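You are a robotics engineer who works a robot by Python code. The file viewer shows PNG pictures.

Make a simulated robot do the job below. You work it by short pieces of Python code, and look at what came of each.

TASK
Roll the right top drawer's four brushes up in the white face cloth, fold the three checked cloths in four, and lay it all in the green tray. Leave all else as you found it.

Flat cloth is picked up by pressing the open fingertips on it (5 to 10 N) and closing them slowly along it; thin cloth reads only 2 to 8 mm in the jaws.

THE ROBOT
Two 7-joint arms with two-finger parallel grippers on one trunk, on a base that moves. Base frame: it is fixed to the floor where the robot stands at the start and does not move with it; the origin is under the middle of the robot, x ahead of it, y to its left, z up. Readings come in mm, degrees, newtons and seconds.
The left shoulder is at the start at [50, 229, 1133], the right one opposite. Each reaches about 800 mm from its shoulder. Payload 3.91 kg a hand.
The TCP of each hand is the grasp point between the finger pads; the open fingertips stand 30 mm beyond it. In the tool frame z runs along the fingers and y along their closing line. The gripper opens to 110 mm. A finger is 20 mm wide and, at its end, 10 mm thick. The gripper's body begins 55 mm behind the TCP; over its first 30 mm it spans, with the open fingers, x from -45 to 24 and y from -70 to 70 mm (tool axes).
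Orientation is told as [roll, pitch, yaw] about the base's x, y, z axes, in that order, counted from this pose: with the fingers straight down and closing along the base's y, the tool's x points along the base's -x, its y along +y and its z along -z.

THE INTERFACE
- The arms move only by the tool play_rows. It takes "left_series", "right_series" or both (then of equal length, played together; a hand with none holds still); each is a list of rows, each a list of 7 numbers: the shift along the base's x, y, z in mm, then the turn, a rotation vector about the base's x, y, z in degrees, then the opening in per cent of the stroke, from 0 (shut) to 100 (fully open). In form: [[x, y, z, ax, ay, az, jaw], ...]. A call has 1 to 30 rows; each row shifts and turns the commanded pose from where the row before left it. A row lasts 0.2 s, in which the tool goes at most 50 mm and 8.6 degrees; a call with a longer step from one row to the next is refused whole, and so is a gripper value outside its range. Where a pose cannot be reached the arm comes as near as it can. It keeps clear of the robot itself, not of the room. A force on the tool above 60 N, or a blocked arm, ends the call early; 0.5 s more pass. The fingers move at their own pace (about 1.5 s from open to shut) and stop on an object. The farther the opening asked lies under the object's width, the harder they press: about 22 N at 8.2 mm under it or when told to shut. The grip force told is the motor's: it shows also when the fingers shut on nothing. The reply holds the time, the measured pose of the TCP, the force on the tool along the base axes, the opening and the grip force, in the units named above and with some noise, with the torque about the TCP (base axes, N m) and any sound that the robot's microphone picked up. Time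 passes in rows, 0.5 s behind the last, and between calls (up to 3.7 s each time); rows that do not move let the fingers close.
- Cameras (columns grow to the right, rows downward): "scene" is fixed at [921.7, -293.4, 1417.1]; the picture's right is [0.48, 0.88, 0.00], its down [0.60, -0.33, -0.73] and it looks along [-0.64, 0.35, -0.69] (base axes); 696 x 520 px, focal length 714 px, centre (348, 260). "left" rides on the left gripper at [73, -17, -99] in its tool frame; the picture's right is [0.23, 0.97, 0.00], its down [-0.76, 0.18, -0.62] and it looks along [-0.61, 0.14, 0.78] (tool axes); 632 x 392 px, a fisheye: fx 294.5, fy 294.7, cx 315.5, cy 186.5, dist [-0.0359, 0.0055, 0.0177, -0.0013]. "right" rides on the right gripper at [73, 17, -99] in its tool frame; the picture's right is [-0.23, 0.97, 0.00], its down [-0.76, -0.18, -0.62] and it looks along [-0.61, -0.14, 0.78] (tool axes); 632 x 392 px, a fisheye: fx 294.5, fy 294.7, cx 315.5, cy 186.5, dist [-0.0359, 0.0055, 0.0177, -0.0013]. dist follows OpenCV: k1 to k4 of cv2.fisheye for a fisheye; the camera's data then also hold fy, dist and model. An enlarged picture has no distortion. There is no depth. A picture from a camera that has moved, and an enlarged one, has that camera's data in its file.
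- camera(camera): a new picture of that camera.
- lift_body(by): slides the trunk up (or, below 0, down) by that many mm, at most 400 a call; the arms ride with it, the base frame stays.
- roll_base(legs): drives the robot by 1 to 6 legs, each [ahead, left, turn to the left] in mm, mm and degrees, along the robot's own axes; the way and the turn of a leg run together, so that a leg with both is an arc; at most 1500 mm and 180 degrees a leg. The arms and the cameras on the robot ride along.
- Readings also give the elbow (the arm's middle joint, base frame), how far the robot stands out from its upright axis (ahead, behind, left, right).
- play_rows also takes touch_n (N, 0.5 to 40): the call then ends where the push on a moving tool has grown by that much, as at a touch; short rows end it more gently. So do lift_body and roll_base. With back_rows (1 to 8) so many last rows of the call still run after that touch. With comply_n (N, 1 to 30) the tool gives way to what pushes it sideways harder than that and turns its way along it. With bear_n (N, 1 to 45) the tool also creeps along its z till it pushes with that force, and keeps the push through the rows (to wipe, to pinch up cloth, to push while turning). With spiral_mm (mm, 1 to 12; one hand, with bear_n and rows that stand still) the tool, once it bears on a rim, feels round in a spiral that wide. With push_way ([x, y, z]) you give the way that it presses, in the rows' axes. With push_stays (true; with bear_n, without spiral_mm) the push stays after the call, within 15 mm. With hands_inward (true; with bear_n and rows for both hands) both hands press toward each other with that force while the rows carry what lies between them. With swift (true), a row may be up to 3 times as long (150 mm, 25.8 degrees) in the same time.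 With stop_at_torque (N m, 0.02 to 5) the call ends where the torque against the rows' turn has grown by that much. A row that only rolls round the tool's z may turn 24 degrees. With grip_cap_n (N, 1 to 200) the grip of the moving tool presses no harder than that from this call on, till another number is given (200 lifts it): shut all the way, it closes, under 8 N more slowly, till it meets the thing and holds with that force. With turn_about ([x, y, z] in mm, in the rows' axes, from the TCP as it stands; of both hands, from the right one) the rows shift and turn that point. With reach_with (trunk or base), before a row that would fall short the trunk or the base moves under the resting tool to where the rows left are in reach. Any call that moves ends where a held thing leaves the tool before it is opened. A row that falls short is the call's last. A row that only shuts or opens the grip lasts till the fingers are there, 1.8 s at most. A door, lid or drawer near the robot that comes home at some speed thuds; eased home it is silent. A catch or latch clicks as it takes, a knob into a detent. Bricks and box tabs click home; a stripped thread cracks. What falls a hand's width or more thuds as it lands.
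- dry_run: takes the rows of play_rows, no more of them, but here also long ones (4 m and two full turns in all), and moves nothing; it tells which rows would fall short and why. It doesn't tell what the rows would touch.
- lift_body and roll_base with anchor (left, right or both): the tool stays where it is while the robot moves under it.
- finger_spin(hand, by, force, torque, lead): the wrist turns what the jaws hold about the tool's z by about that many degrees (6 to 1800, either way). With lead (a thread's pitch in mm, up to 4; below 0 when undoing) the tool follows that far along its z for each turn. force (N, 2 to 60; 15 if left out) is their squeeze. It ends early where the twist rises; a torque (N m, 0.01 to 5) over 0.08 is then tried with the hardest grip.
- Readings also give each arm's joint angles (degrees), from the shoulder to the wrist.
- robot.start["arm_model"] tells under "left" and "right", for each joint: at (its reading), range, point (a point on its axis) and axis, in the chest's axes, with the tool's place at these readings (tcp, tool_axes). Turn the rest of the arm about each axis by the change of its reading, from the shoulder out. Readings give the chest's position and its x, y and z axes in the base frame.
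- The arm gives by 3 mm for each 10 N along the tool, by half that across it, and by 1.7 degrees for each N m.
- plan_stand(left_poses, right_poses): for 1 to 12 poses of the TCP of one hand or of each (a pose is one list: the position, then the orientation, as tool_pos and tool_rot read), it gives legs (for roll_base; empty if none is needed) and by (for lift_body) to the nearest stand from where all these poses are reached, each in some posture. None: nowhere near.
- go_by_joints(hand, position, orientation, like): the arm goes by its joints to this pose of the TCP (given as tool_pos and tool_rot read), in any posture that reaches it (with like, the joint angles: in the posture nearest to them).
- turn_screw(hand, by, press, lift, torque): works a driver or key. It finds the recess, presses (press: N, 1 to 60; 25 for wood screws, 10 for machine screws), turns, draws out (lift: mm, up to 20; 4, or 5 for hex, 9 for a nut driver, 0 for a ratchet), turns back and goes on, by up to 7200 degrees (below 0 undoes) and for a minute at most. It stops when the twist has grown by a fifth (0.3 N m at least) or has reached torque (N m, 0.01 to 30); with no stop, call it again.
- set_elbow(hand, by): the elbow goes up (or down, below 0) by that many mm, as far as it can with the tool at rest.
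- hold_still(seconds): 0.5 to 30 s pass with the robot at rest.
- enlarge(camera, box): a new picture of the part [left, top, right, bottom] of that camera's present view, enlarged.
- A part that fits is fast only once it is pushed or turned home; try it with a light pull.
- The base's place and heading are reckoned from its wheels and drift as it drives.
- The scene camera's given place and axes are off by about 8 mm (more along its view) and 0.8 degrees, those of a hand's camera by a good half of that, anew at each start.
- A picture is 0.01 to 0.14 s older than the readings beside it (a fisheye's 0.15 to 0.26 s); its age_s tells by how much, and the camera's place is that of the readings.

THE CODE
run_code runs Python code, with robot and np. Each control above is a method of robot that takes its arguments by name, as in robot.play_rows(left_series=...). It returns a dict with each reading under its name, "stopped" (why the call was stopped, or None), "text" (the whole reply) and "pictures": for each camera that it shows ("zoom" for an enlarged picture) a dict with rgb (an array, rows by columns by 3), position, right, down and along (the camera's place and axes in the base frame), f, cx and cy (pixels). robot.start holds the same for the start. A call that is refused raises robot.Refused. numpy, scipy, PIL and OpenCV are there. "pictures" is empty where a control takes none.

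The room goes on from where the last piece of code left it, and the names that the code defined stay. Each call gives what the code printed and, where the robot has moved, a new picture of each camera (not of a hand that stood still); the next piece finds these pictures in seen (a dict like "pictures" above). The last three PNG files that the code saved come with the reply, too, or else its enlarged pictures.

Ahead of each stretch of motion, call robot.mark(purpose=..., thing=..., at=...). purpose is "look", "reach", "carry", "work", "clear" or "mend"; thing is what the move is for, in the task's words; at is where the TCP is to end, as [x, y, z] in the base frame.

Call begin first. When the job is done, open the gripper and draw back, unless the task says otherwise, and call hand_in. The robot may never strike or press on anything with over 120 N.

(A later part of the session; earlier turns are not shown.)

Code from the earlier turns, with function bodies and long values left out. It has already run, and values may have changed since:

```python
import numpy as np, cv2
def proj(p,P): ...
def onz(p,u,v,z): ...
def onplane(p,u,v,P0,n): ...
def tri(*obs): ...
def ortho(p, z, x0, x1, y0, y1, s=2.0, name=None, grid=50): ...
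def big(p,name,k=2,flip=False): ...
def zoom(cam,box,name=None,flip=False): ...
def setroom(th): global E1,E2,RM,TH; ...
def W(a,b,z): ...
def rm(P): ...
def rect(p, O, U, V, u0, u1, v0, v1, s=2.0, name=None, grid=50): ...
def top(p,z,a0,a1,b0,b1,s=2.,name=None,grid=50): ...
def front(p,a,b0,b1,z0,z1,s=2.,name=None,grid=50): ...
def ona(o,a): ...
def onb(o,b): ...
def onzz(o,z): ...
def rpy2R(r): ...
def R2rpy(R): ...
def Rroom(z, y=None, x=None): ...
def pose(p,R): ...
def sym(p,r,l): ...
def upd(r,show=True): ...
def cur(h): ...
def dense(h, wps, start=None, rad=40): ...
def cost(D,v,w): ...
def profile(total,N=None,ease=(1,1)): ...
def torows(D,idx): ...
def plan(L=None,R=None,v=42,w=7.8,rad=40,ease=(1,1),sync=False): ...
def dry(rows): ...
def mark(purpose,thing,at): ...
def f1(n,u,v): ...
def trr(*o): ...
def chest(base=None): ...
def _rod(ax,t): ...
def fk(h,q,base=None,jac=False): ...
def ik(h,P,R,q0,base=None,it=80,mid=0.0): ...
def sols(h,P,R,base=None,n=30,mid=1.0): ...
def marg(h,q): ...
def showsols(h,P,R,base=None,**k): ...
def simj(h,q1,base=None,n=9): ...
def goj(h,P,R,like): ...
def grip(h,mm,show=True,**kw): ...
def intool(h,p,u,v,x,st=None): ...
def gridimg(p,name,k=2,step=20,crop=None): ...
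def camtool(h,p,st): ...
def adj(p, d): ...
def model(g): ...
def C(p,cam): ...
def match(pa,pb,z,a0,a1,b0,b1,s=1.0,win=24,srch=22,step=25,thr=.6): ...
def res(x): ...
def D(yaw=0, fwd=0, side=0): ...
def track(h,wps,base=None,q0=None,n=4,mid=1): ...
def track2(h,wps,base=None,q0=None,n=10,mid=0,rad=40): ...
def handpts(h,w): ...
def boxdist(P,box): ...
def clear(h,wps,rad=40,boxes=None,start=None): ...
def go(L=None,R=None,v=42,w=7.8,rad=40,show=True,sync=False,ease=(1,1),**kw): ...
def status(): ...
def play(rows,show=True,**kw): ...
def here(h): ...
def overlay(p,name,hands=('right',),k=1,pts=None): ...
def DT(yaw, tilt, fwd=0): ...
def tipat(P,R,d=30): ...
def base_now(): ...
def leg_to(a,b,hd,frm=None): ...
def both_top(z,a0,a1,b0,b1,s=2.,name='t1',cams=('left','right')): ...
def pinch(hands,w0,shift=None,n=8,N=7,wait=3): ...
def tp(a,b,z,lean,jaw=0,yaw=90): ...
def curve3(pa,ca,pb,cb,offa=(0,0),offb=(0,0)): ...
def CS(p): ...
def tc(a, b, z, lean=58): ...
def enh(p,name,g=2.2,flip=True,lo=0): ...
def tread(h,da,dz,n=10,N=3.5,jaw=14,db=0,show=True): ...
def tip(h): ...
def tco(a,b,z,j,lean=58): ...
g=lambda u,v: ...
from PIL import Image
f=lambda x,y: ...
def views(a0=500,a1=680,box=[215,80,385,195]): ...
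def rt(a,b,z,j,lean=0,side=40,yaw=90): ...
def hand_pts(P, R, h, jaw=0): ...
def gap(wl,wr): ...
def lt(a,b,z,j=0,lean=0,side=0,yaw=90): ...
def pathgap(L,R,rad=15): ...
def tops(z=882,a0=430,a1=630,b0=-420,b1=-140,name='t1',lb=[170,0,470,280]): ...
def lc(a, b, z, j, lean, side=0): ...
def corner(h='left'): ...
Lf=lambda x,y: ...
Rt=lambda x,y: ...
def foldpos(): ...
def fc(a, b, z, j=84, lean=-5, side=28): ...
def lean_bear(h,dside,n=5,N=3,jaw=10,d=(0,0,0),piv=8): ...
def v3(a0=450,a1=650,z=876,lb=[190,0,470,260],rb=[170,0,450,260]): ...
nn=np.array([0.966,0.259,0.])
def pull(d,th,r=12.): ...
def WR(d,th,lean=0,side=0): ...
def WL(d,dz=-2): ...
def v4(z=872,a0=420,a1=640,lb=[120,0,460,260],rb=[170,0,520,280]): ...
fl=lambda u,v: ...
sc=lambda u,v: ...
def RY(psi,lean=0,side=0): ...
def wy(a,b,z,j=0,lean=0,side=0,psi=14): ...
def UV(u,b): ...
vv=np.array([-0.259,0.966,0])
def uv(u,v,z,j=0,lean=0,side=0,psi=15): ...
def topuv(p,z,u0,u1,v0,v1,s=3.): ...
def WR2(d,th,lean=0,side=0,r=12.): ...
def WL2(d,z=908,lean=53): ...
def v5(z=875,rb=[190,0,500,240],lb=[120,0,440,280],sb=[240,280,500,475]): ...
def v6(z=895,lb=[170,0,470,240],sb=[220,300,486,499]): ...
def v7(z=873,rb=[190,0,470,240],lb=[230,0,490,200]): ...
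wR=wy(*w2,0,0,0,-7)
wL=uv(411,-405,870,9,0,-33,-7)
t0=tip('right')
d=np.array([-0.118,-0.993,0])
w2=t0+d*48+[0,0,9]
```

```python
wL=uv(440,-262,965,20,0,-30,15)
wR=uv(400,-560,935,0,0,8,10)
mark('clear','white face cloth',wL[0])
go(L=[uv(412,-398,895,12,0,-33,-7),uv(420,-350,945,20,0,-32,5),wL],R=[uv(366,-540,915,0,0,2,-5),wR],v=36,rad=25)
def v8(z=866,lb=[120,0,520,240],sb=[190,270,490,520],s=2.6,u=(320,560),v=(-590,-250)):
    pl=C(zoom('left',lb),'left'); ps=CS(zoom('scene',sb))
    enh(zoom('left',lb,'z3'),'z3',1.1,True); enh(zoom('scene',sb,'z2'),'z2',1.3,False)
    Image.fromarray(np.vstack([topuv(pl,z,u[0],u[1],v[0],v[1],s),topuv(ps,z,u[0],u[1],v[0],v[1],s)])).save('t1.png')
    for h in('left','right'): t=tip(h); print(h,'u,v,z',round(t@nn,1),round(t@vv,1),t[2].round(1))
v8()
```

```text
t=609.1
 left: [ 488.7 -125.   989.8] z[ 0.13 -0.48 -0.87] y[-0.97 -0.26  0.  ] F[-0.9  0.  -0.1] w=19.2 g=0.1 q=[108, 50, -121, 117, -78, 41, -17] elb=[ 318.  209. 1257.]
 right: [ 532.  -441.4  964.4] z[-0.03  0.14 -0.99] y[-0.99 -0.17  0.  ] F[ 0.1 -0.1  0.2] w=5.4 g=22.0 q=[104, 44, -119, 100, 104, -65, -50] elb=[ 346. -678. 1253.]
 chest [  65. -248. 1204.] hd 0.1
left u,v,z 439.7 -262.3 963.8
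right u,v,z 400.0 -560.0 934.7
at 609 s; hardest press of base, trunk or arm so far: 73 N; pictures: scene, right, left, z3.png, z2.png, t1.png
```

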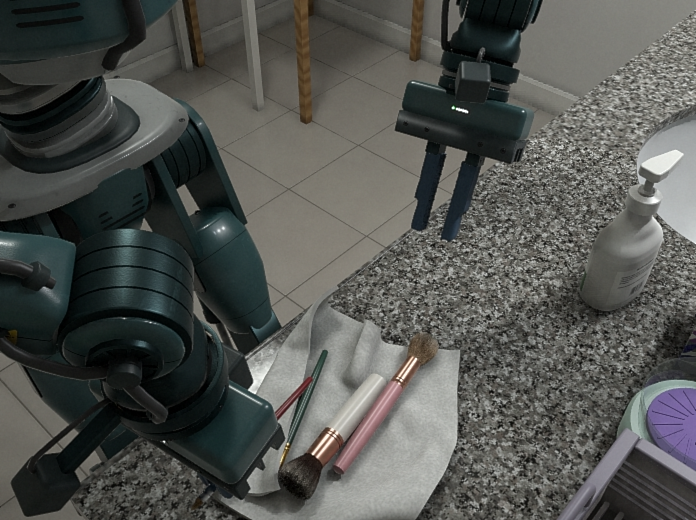

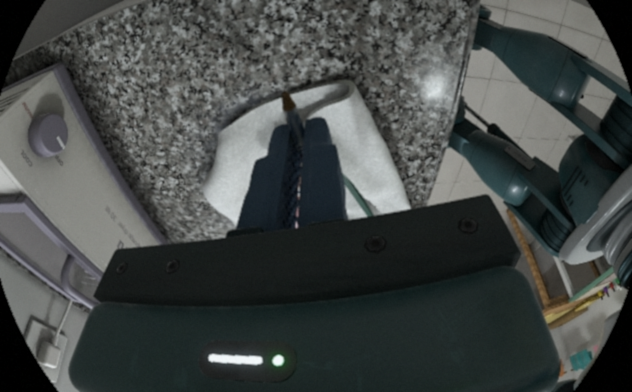

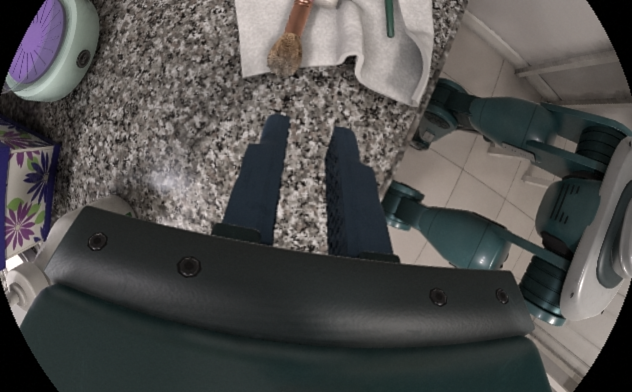

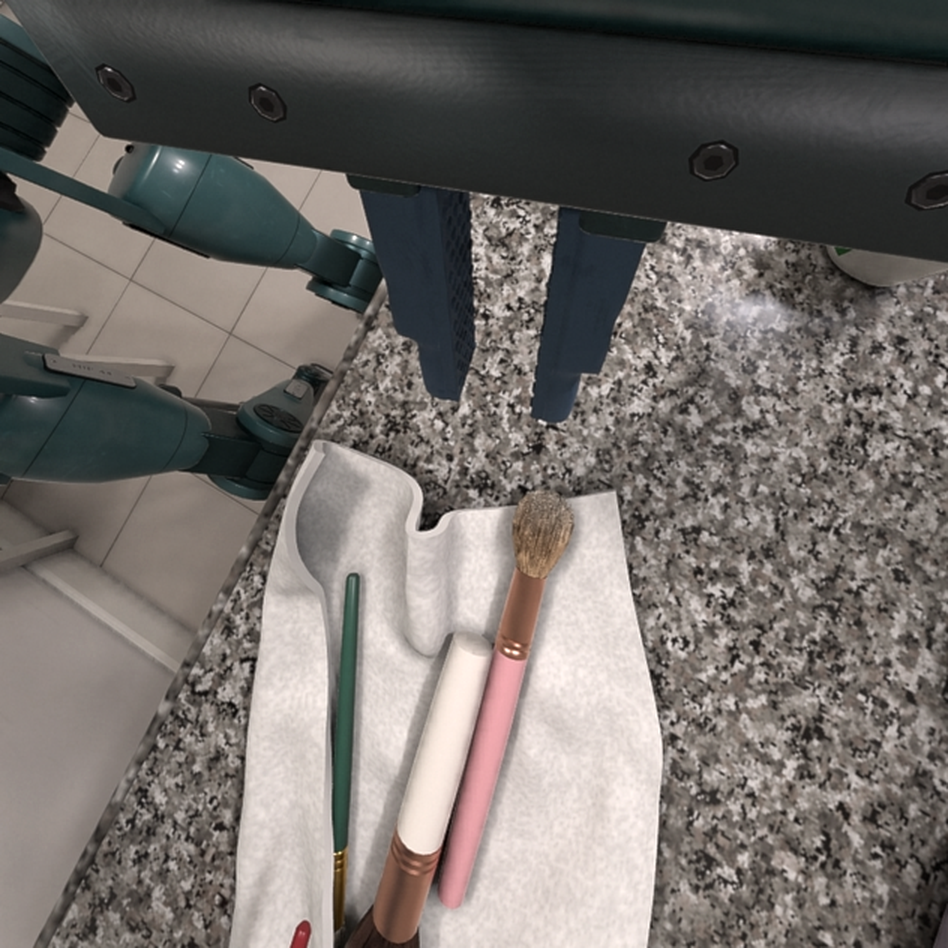

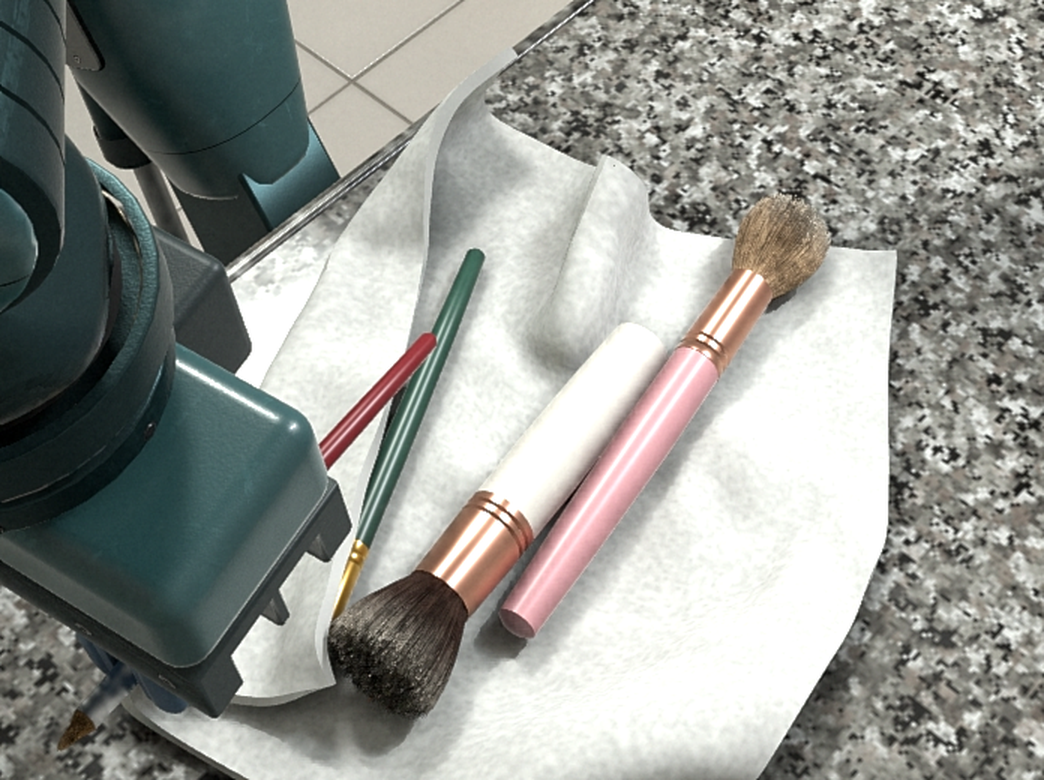

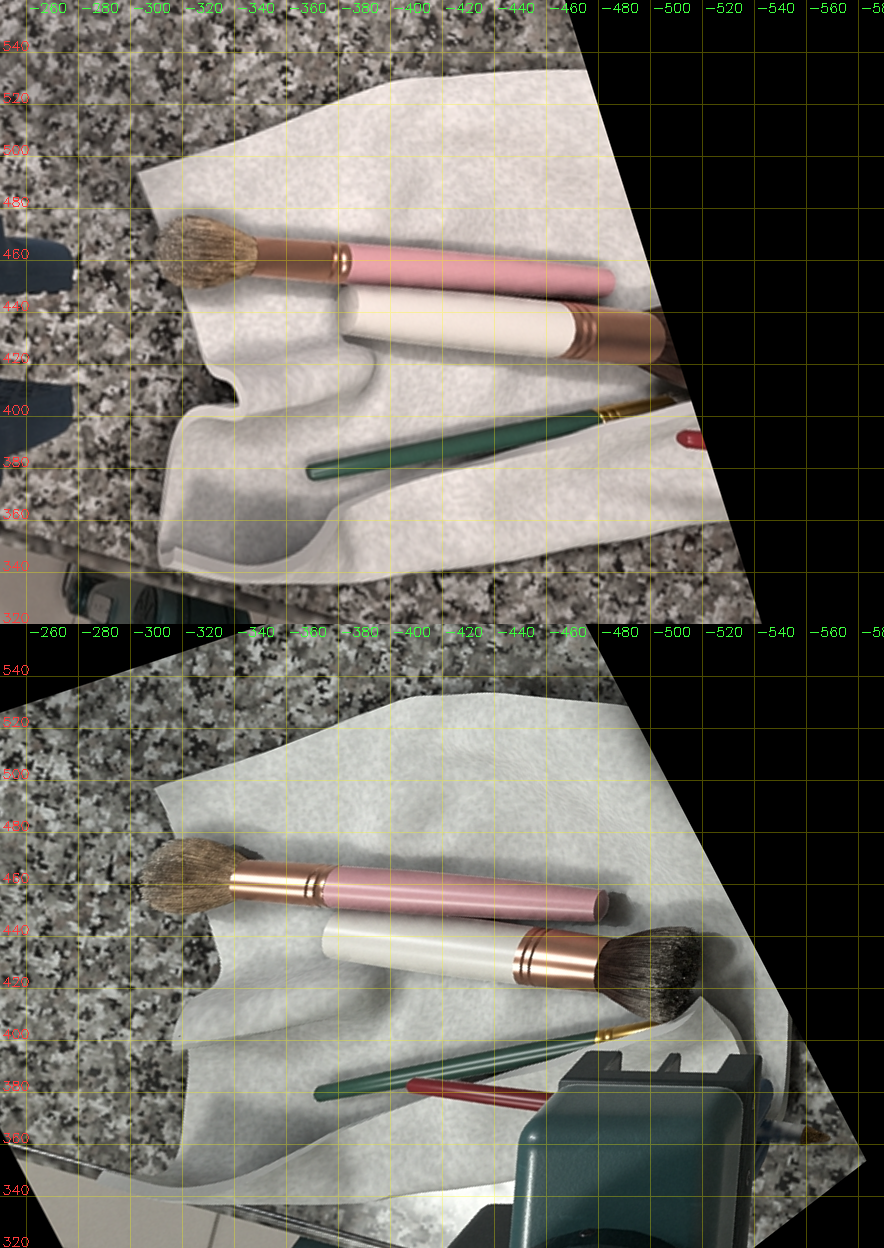

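```python
wL=uv(462,-329,898,38,0,-30,11)
wR=uv(486,-486,892,0,0,10,13)
print(min(pathgap([wL],[uv(450,-520,930,0,0,10,13),wR],20)), gap(uv(461,-353,873,24,0,-30,11),uv(486,-486,866,12,0,10,13)))
mark('carry','red brush',uv(486,-486,866,0,0,10,13)[0])
go(L=[uv(458,-310,925,38,0,-30,12),wL],R=[uv(455,-515,925,0,0,10,13),wR],v=36,rad=25)
def v9(z=868,rb=[130,0,500,240],lb=[180,0,490,220],s=3,u=(340,550),v=(-580,-280)):
    pl=C(zoom('left',lb),'left'); pr=C(zoom('right',rb),'right')
    enh(zoom('right',rb,'z1'),'z1',1.15,True); enh(zoom('left',lb,'z3'),'z3',1.1,True)
    Image.fromarray(np.vstack([topuv(pl,z,u[0],u[1],v[0],v[1],s),topuv(pr,z,u[0],u[1],v[0],v[1],s)])).save('t1.png')
    for h in('left','right'): t=tip(h); print(h,'u,v,z',round(t@nn,1),round(t@vv,1),t[2].round(1))
v9()
```

```text
107.3 83.9
t=610.8
 left: [ 528.9 -183.   923.7] z[ 0.09 -0.49 -0.87] y[-0.98 -0.19  0.  ] F[-1.1  0.2 -0.1] w=38.4 g=0.0 q=[96, 35, -120, 101, -77, 35, -22] elb=[ 379.  143. 1223.]
 right: [ 596.4 -347.8  922. ] z[-0.04  0.17 -0.99] y[-0.97 -0.23 -0.  ] F[-0.3 -0.2  0.3] w=5.4 g=22.3 q=[94, 23, -115, 76, 109, -63, -57] elb=[ 407. -581. 1216.]
 chest [  65. -248. 1204.] hd 0.1
left u,v,z 462.4 -328.6 897.6
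right u,v,z 486.2 -485.3 892.4
at 611 s; hardest press of base, trunk or arm so far: 73 N; pictures: scene, right, left, z1.png, z3.png, t1.png
```

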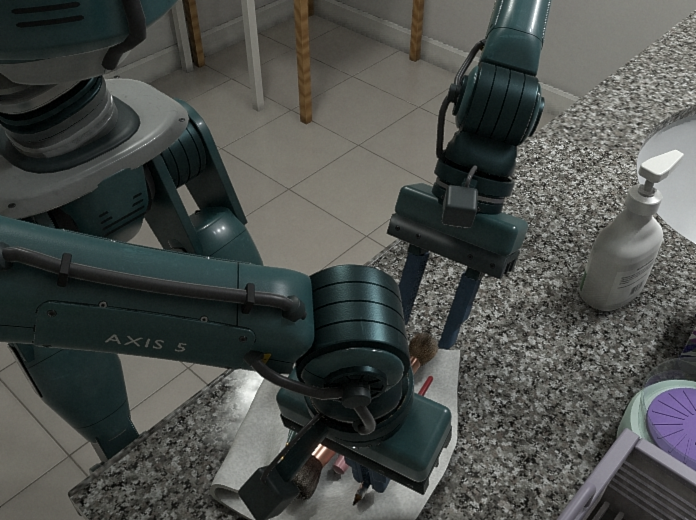

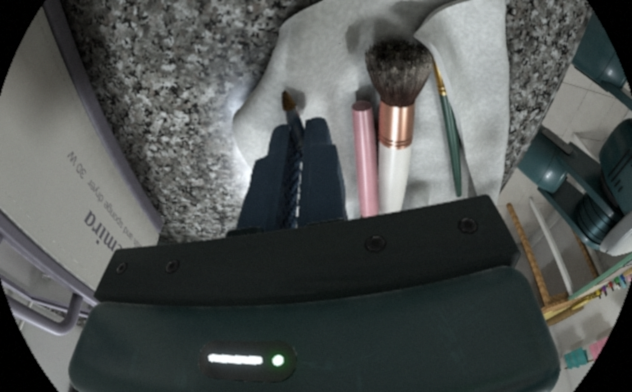

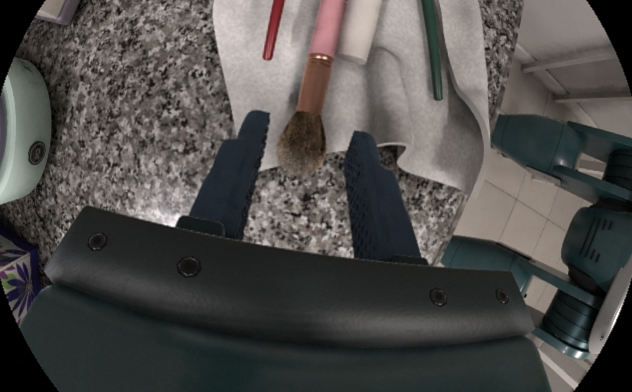

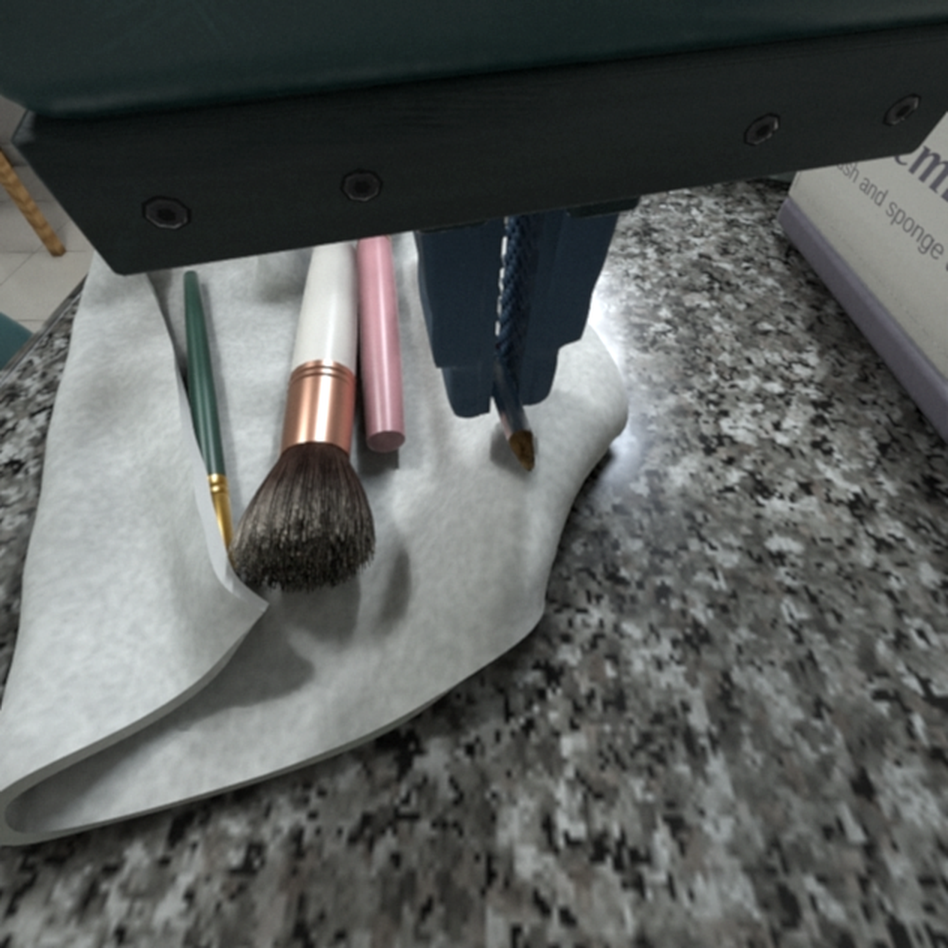

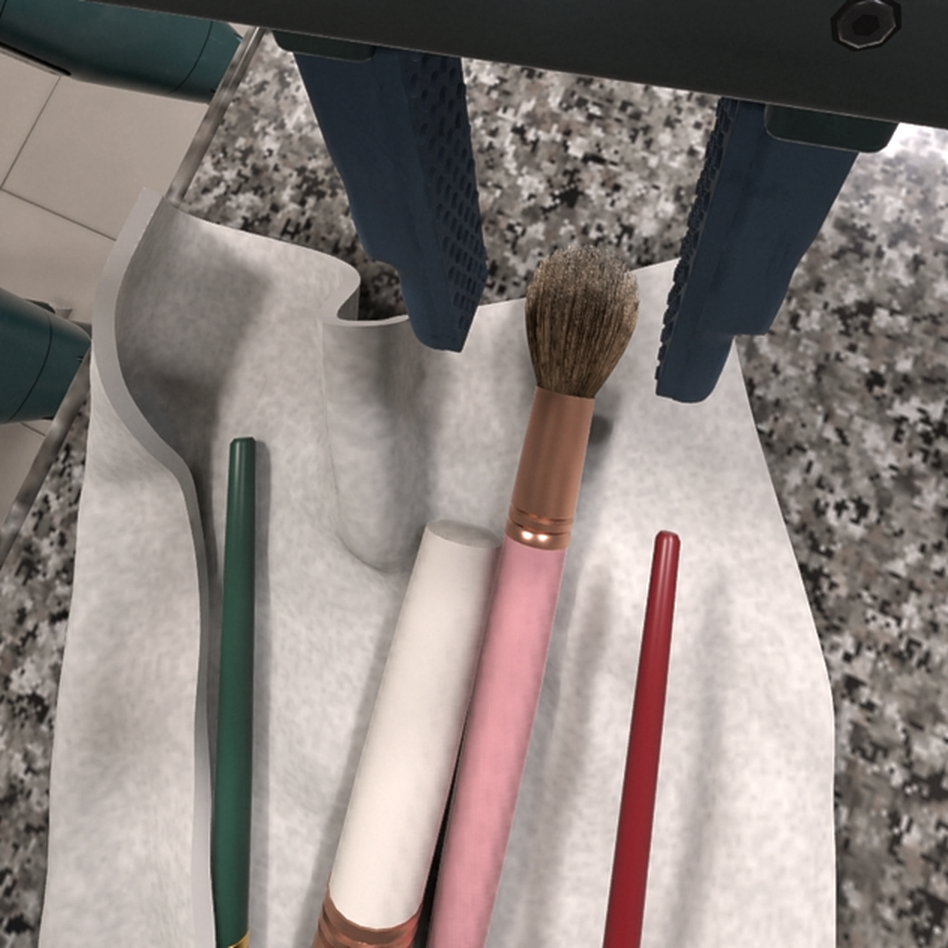

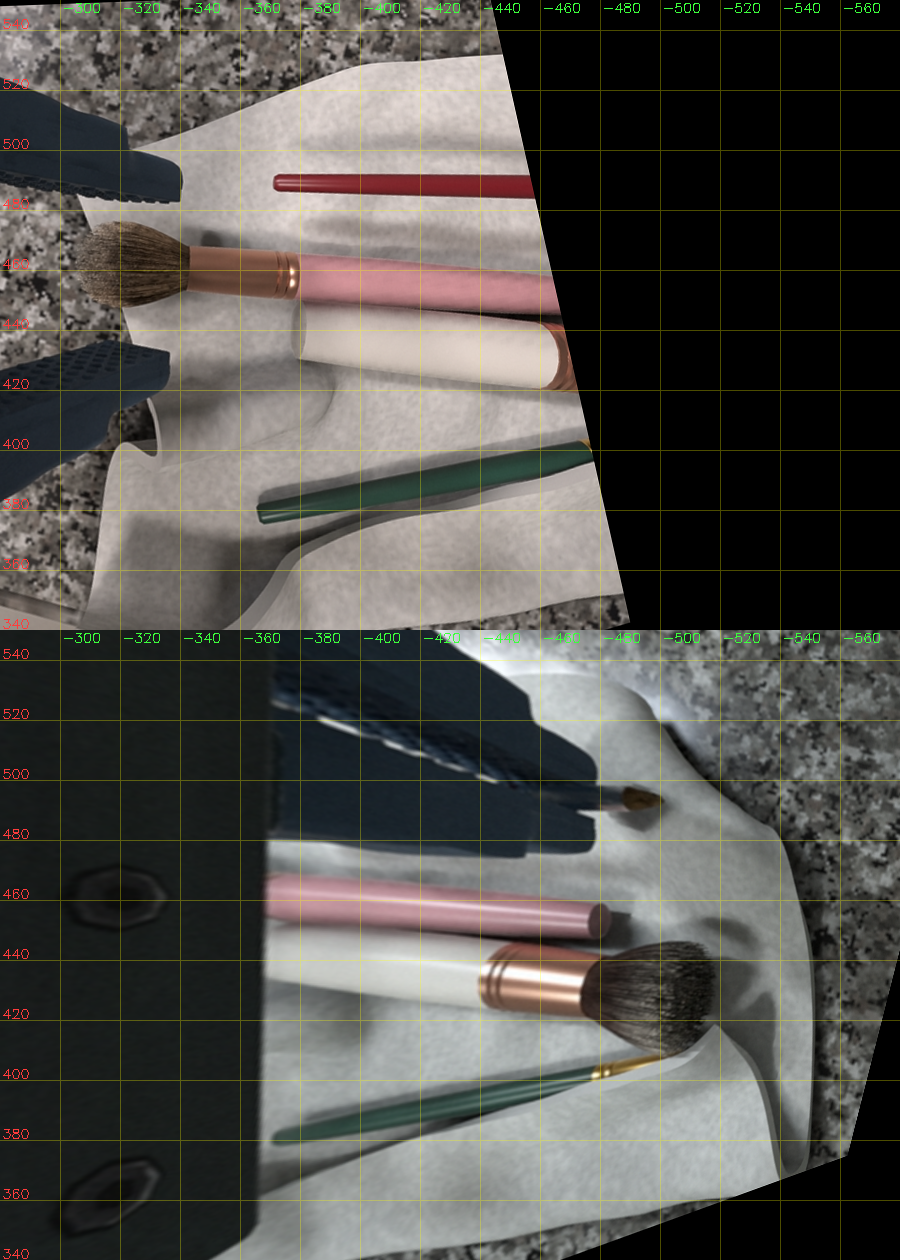

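```python
p=zoom('right',[205,0,365,160],'z1'); enh(p,'z1',1.15,True)
pr=C(zoom('right',[130,0,500,240]),'right')
Image.fromarray(topuv(pr,864,420,570,-570,-420,6)).save('t1.png')
p=zoom('left',[170,0,290,120],'z3'); enh(p,'z3',1.1,True)
```

```text
at 611 s; hardest press of base, trunk or arm so far: 73 N; pictures: z1.png, t1.png, z3.png
```

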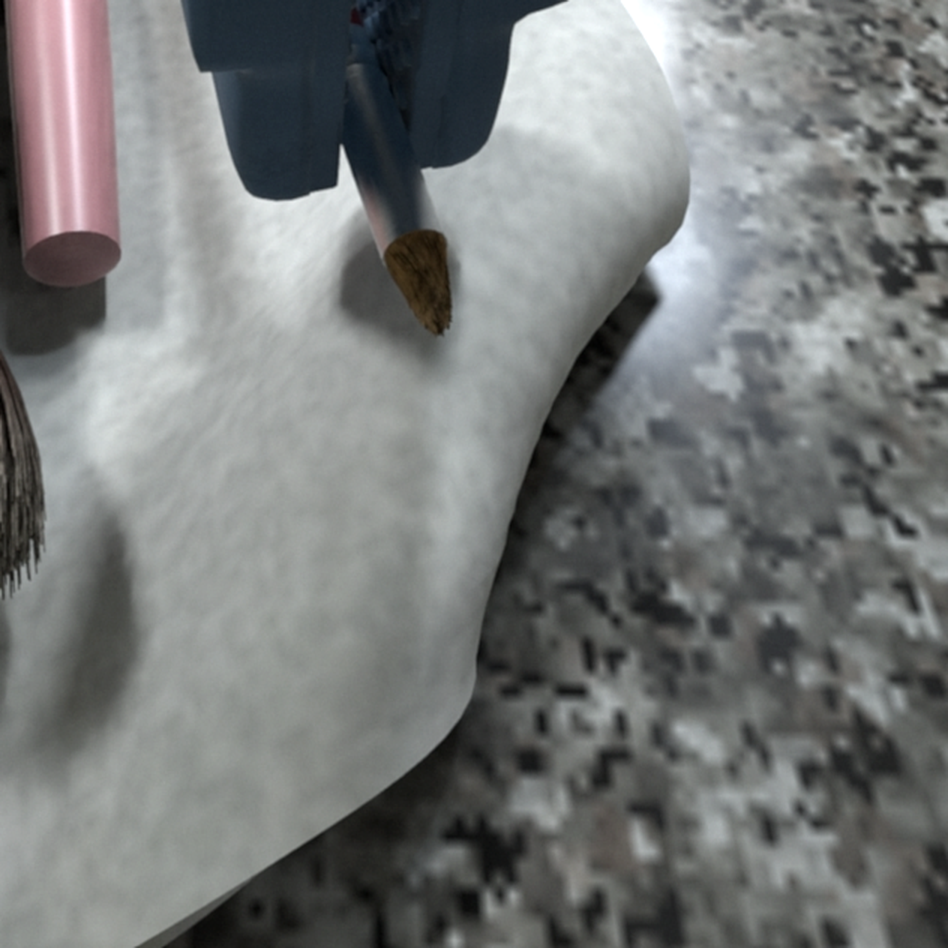

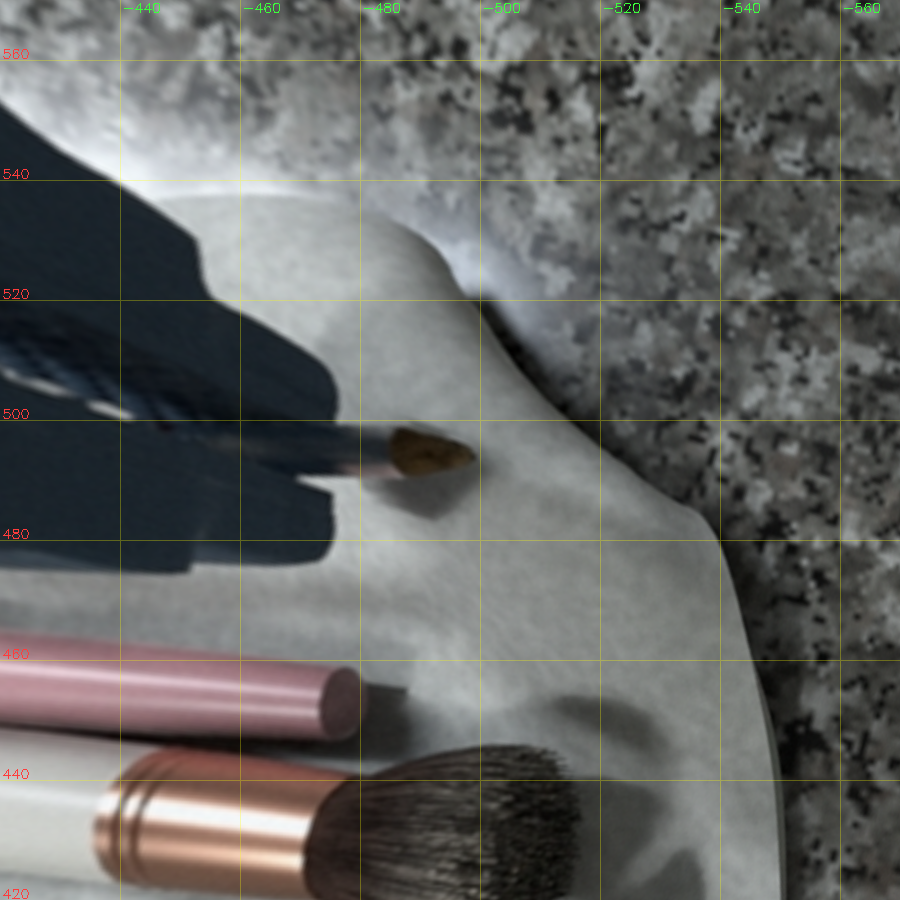

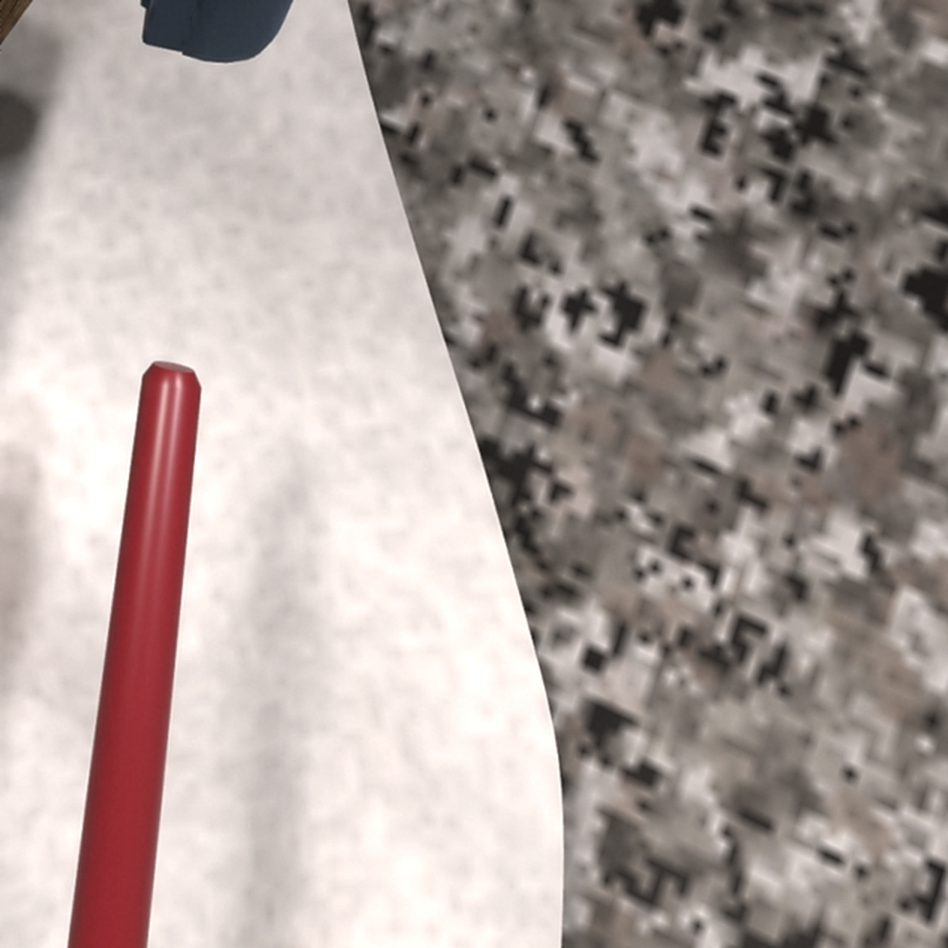

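```python
wL=uv(462,-333,870.5,30,0,-30,11)
wR=uv(418,-495,912,0,0,10,13)
mark('mend','white face cloth',uv(520,-341,868,22,0,-30,0)[0])
go(L=[uv(462,-332,880,36,0,-30,11),wL],R=[uv(470,-490,910,0,0,10,13),wR],v=26,rad=8,show=False)
j=23/1.1
d=RM@(nn*58-vv*8)
play({'left_series':[[0,0,0,0,0,0,j]]*3+[[*map(float,d*k),0,0,-16*k,j] for k in (.06,.1,.14,.14,.14,.14,.14,.09,.05)]},bear_n=4,push_way=[0,0,-1])
v9(u=(340,580))
```

```text
t=616.8
 left: [ 587.6 -179.7  891.3] z[-0.04 -0.5  -0.86] y[-1.    0.09 -0.  ] F[-2.  -0.3  3. ] w=24.0 g=1.4 q=[83, 28, -107, 75, -62, 51, -62] elb=[ 394.  111. 1164.]
 right: [ 532.9 -375.2  941.3] z[-0.04  0.17 -0.99] y[-0.97 -0.22  0.  ] F[ 0.3 -0.1  0.2] w=5.4 g=22.4 q=[100, 34, -118, 96, 104, -60, -48] elb=[ 380. -634. 1242.]
 chest [  65. -248. 1203.] hd 0.1
left u,v,z 515.9 -340.0 865.4
right u,v,z 417.8 -495.3 911.7
at 617 s; hardest press of base, trunk or arm so far: 73 N; pictures: scene, right, left, z1.png, z3.png, t1.png
```

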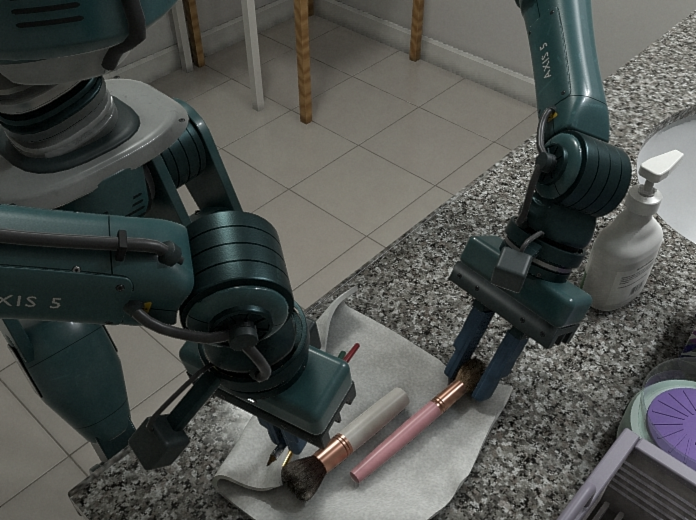

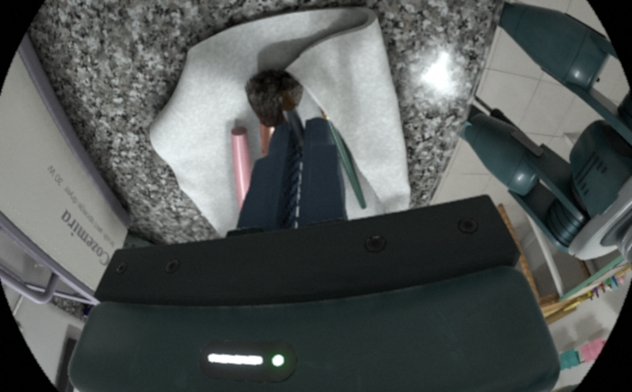

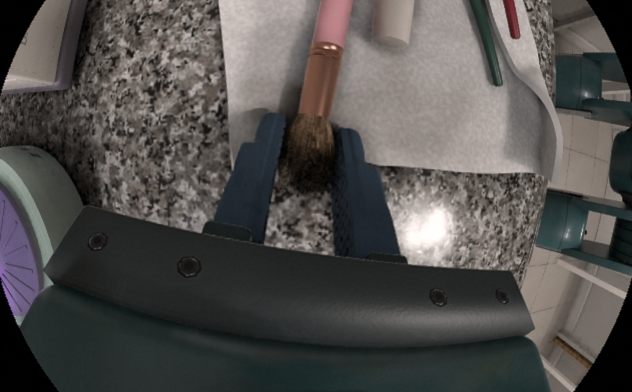

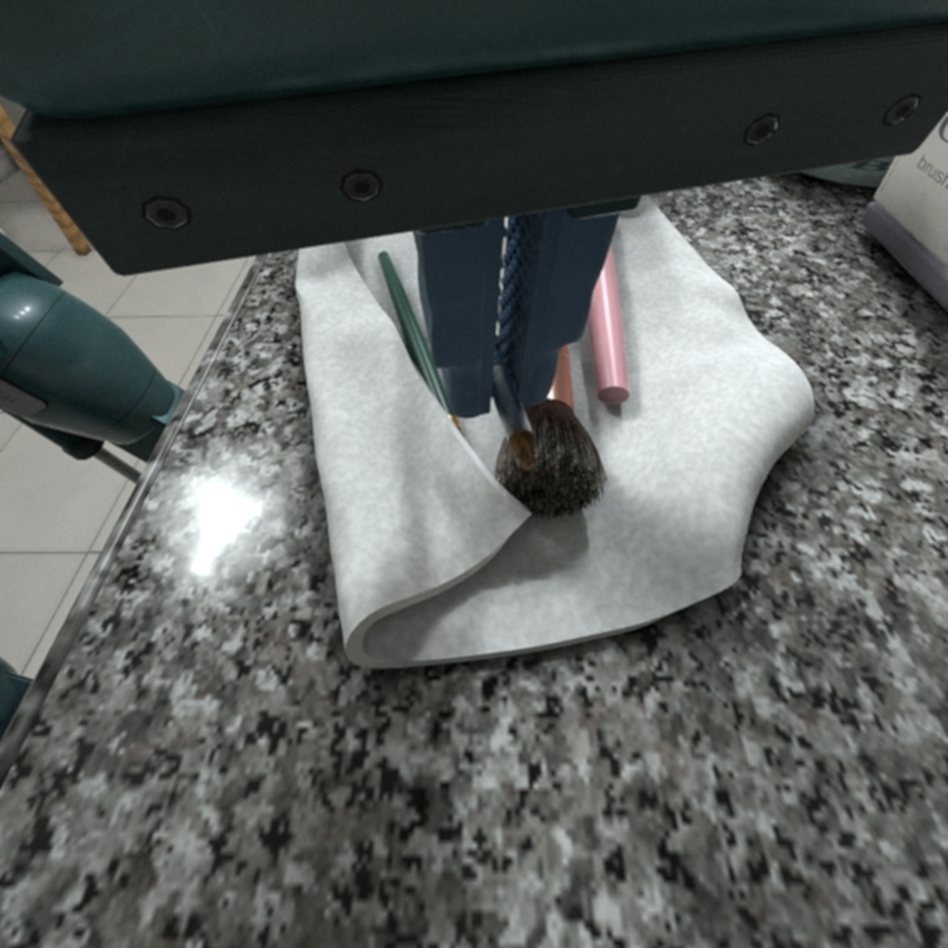

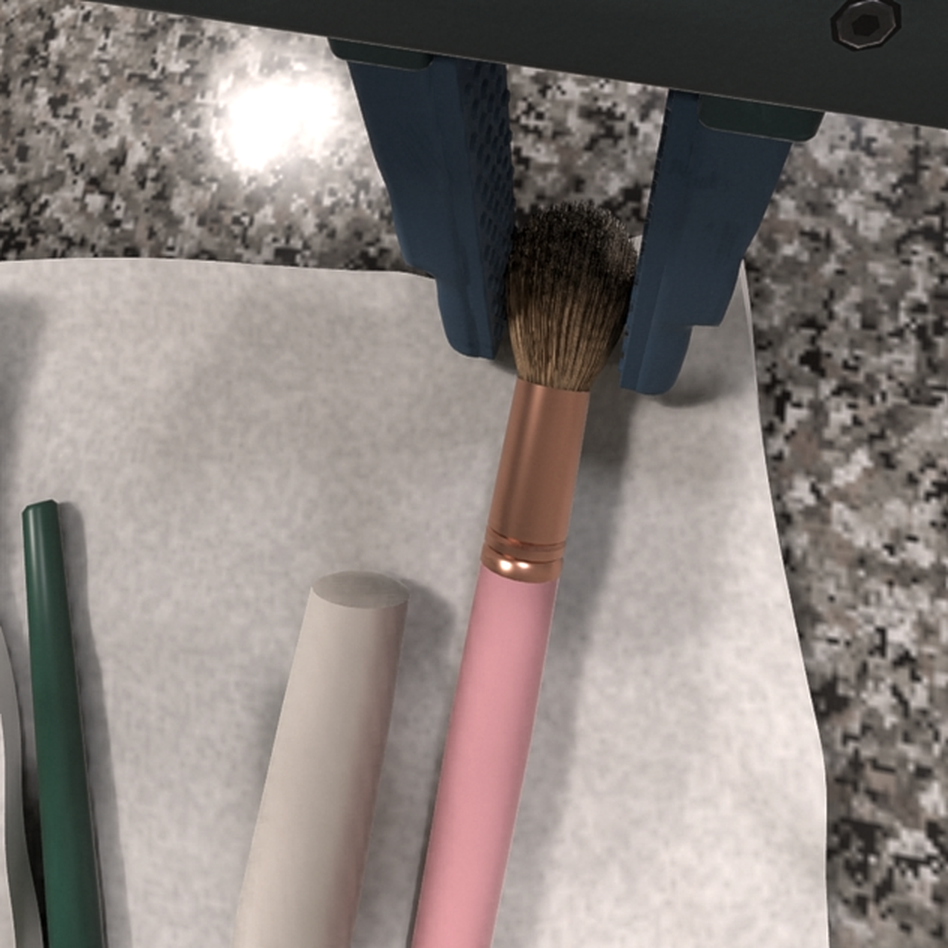

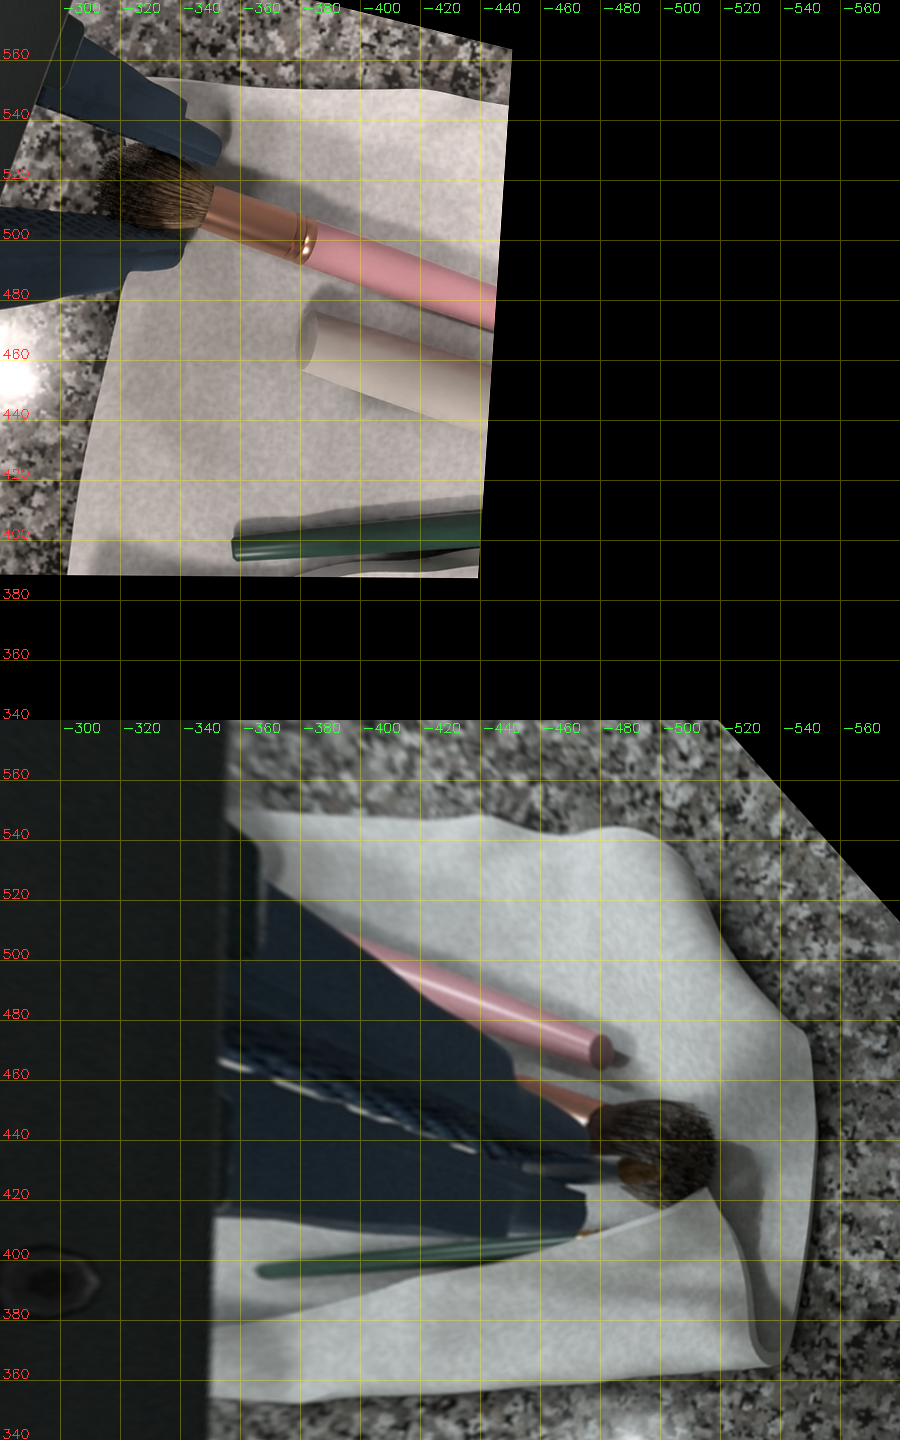

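```python
wR=uv(418,-456,872,0,0,10,13)
mark('carry','red brush',wR[0])
print(min(pathgap([(here('left'),cur('left')[1],24)],[uv(418,-460,895,0,0,10,13),wR],15)))
go(R=[uv(418,-460,895,0,0,10,13),wR],v=24,rad=15,show=False)
grip('right',13)
v9(u=(340,580))
```

```text
77.4
t=619.2
 left: [ 587.4 -179.8  891.2] z[-0.04 -0.5  -0.86] y[-1.    0.09 -0.  ] F[-1.4 -0.   3.9] w=24.0 g=2.1 q=[83, 28, -107, 75, -62, 50, -62] elb=[ 394.  111. 1165.]
 right: [ 523.  -337.7  901.6] z[-0.04  0.17 -0.98] y[-0.97 -0.23  0.  ] F[ 0.  -0.2  2.3] w=12.6 g=0.2 q=[96, 28, -119, 94, 101, -56, -42] elb=[ 399. -605. 1222.]
 chest [  65. -248. 1204.] hd 0.1
left u,v,z 515.7 -340.0 865.3
right u,v,z 417.8 -456.3 872.1
at 619 s; hardest press of base, trunk or arm so far: 73 N; pictures: scene, right, z1.png, z3.png, t1.png
```

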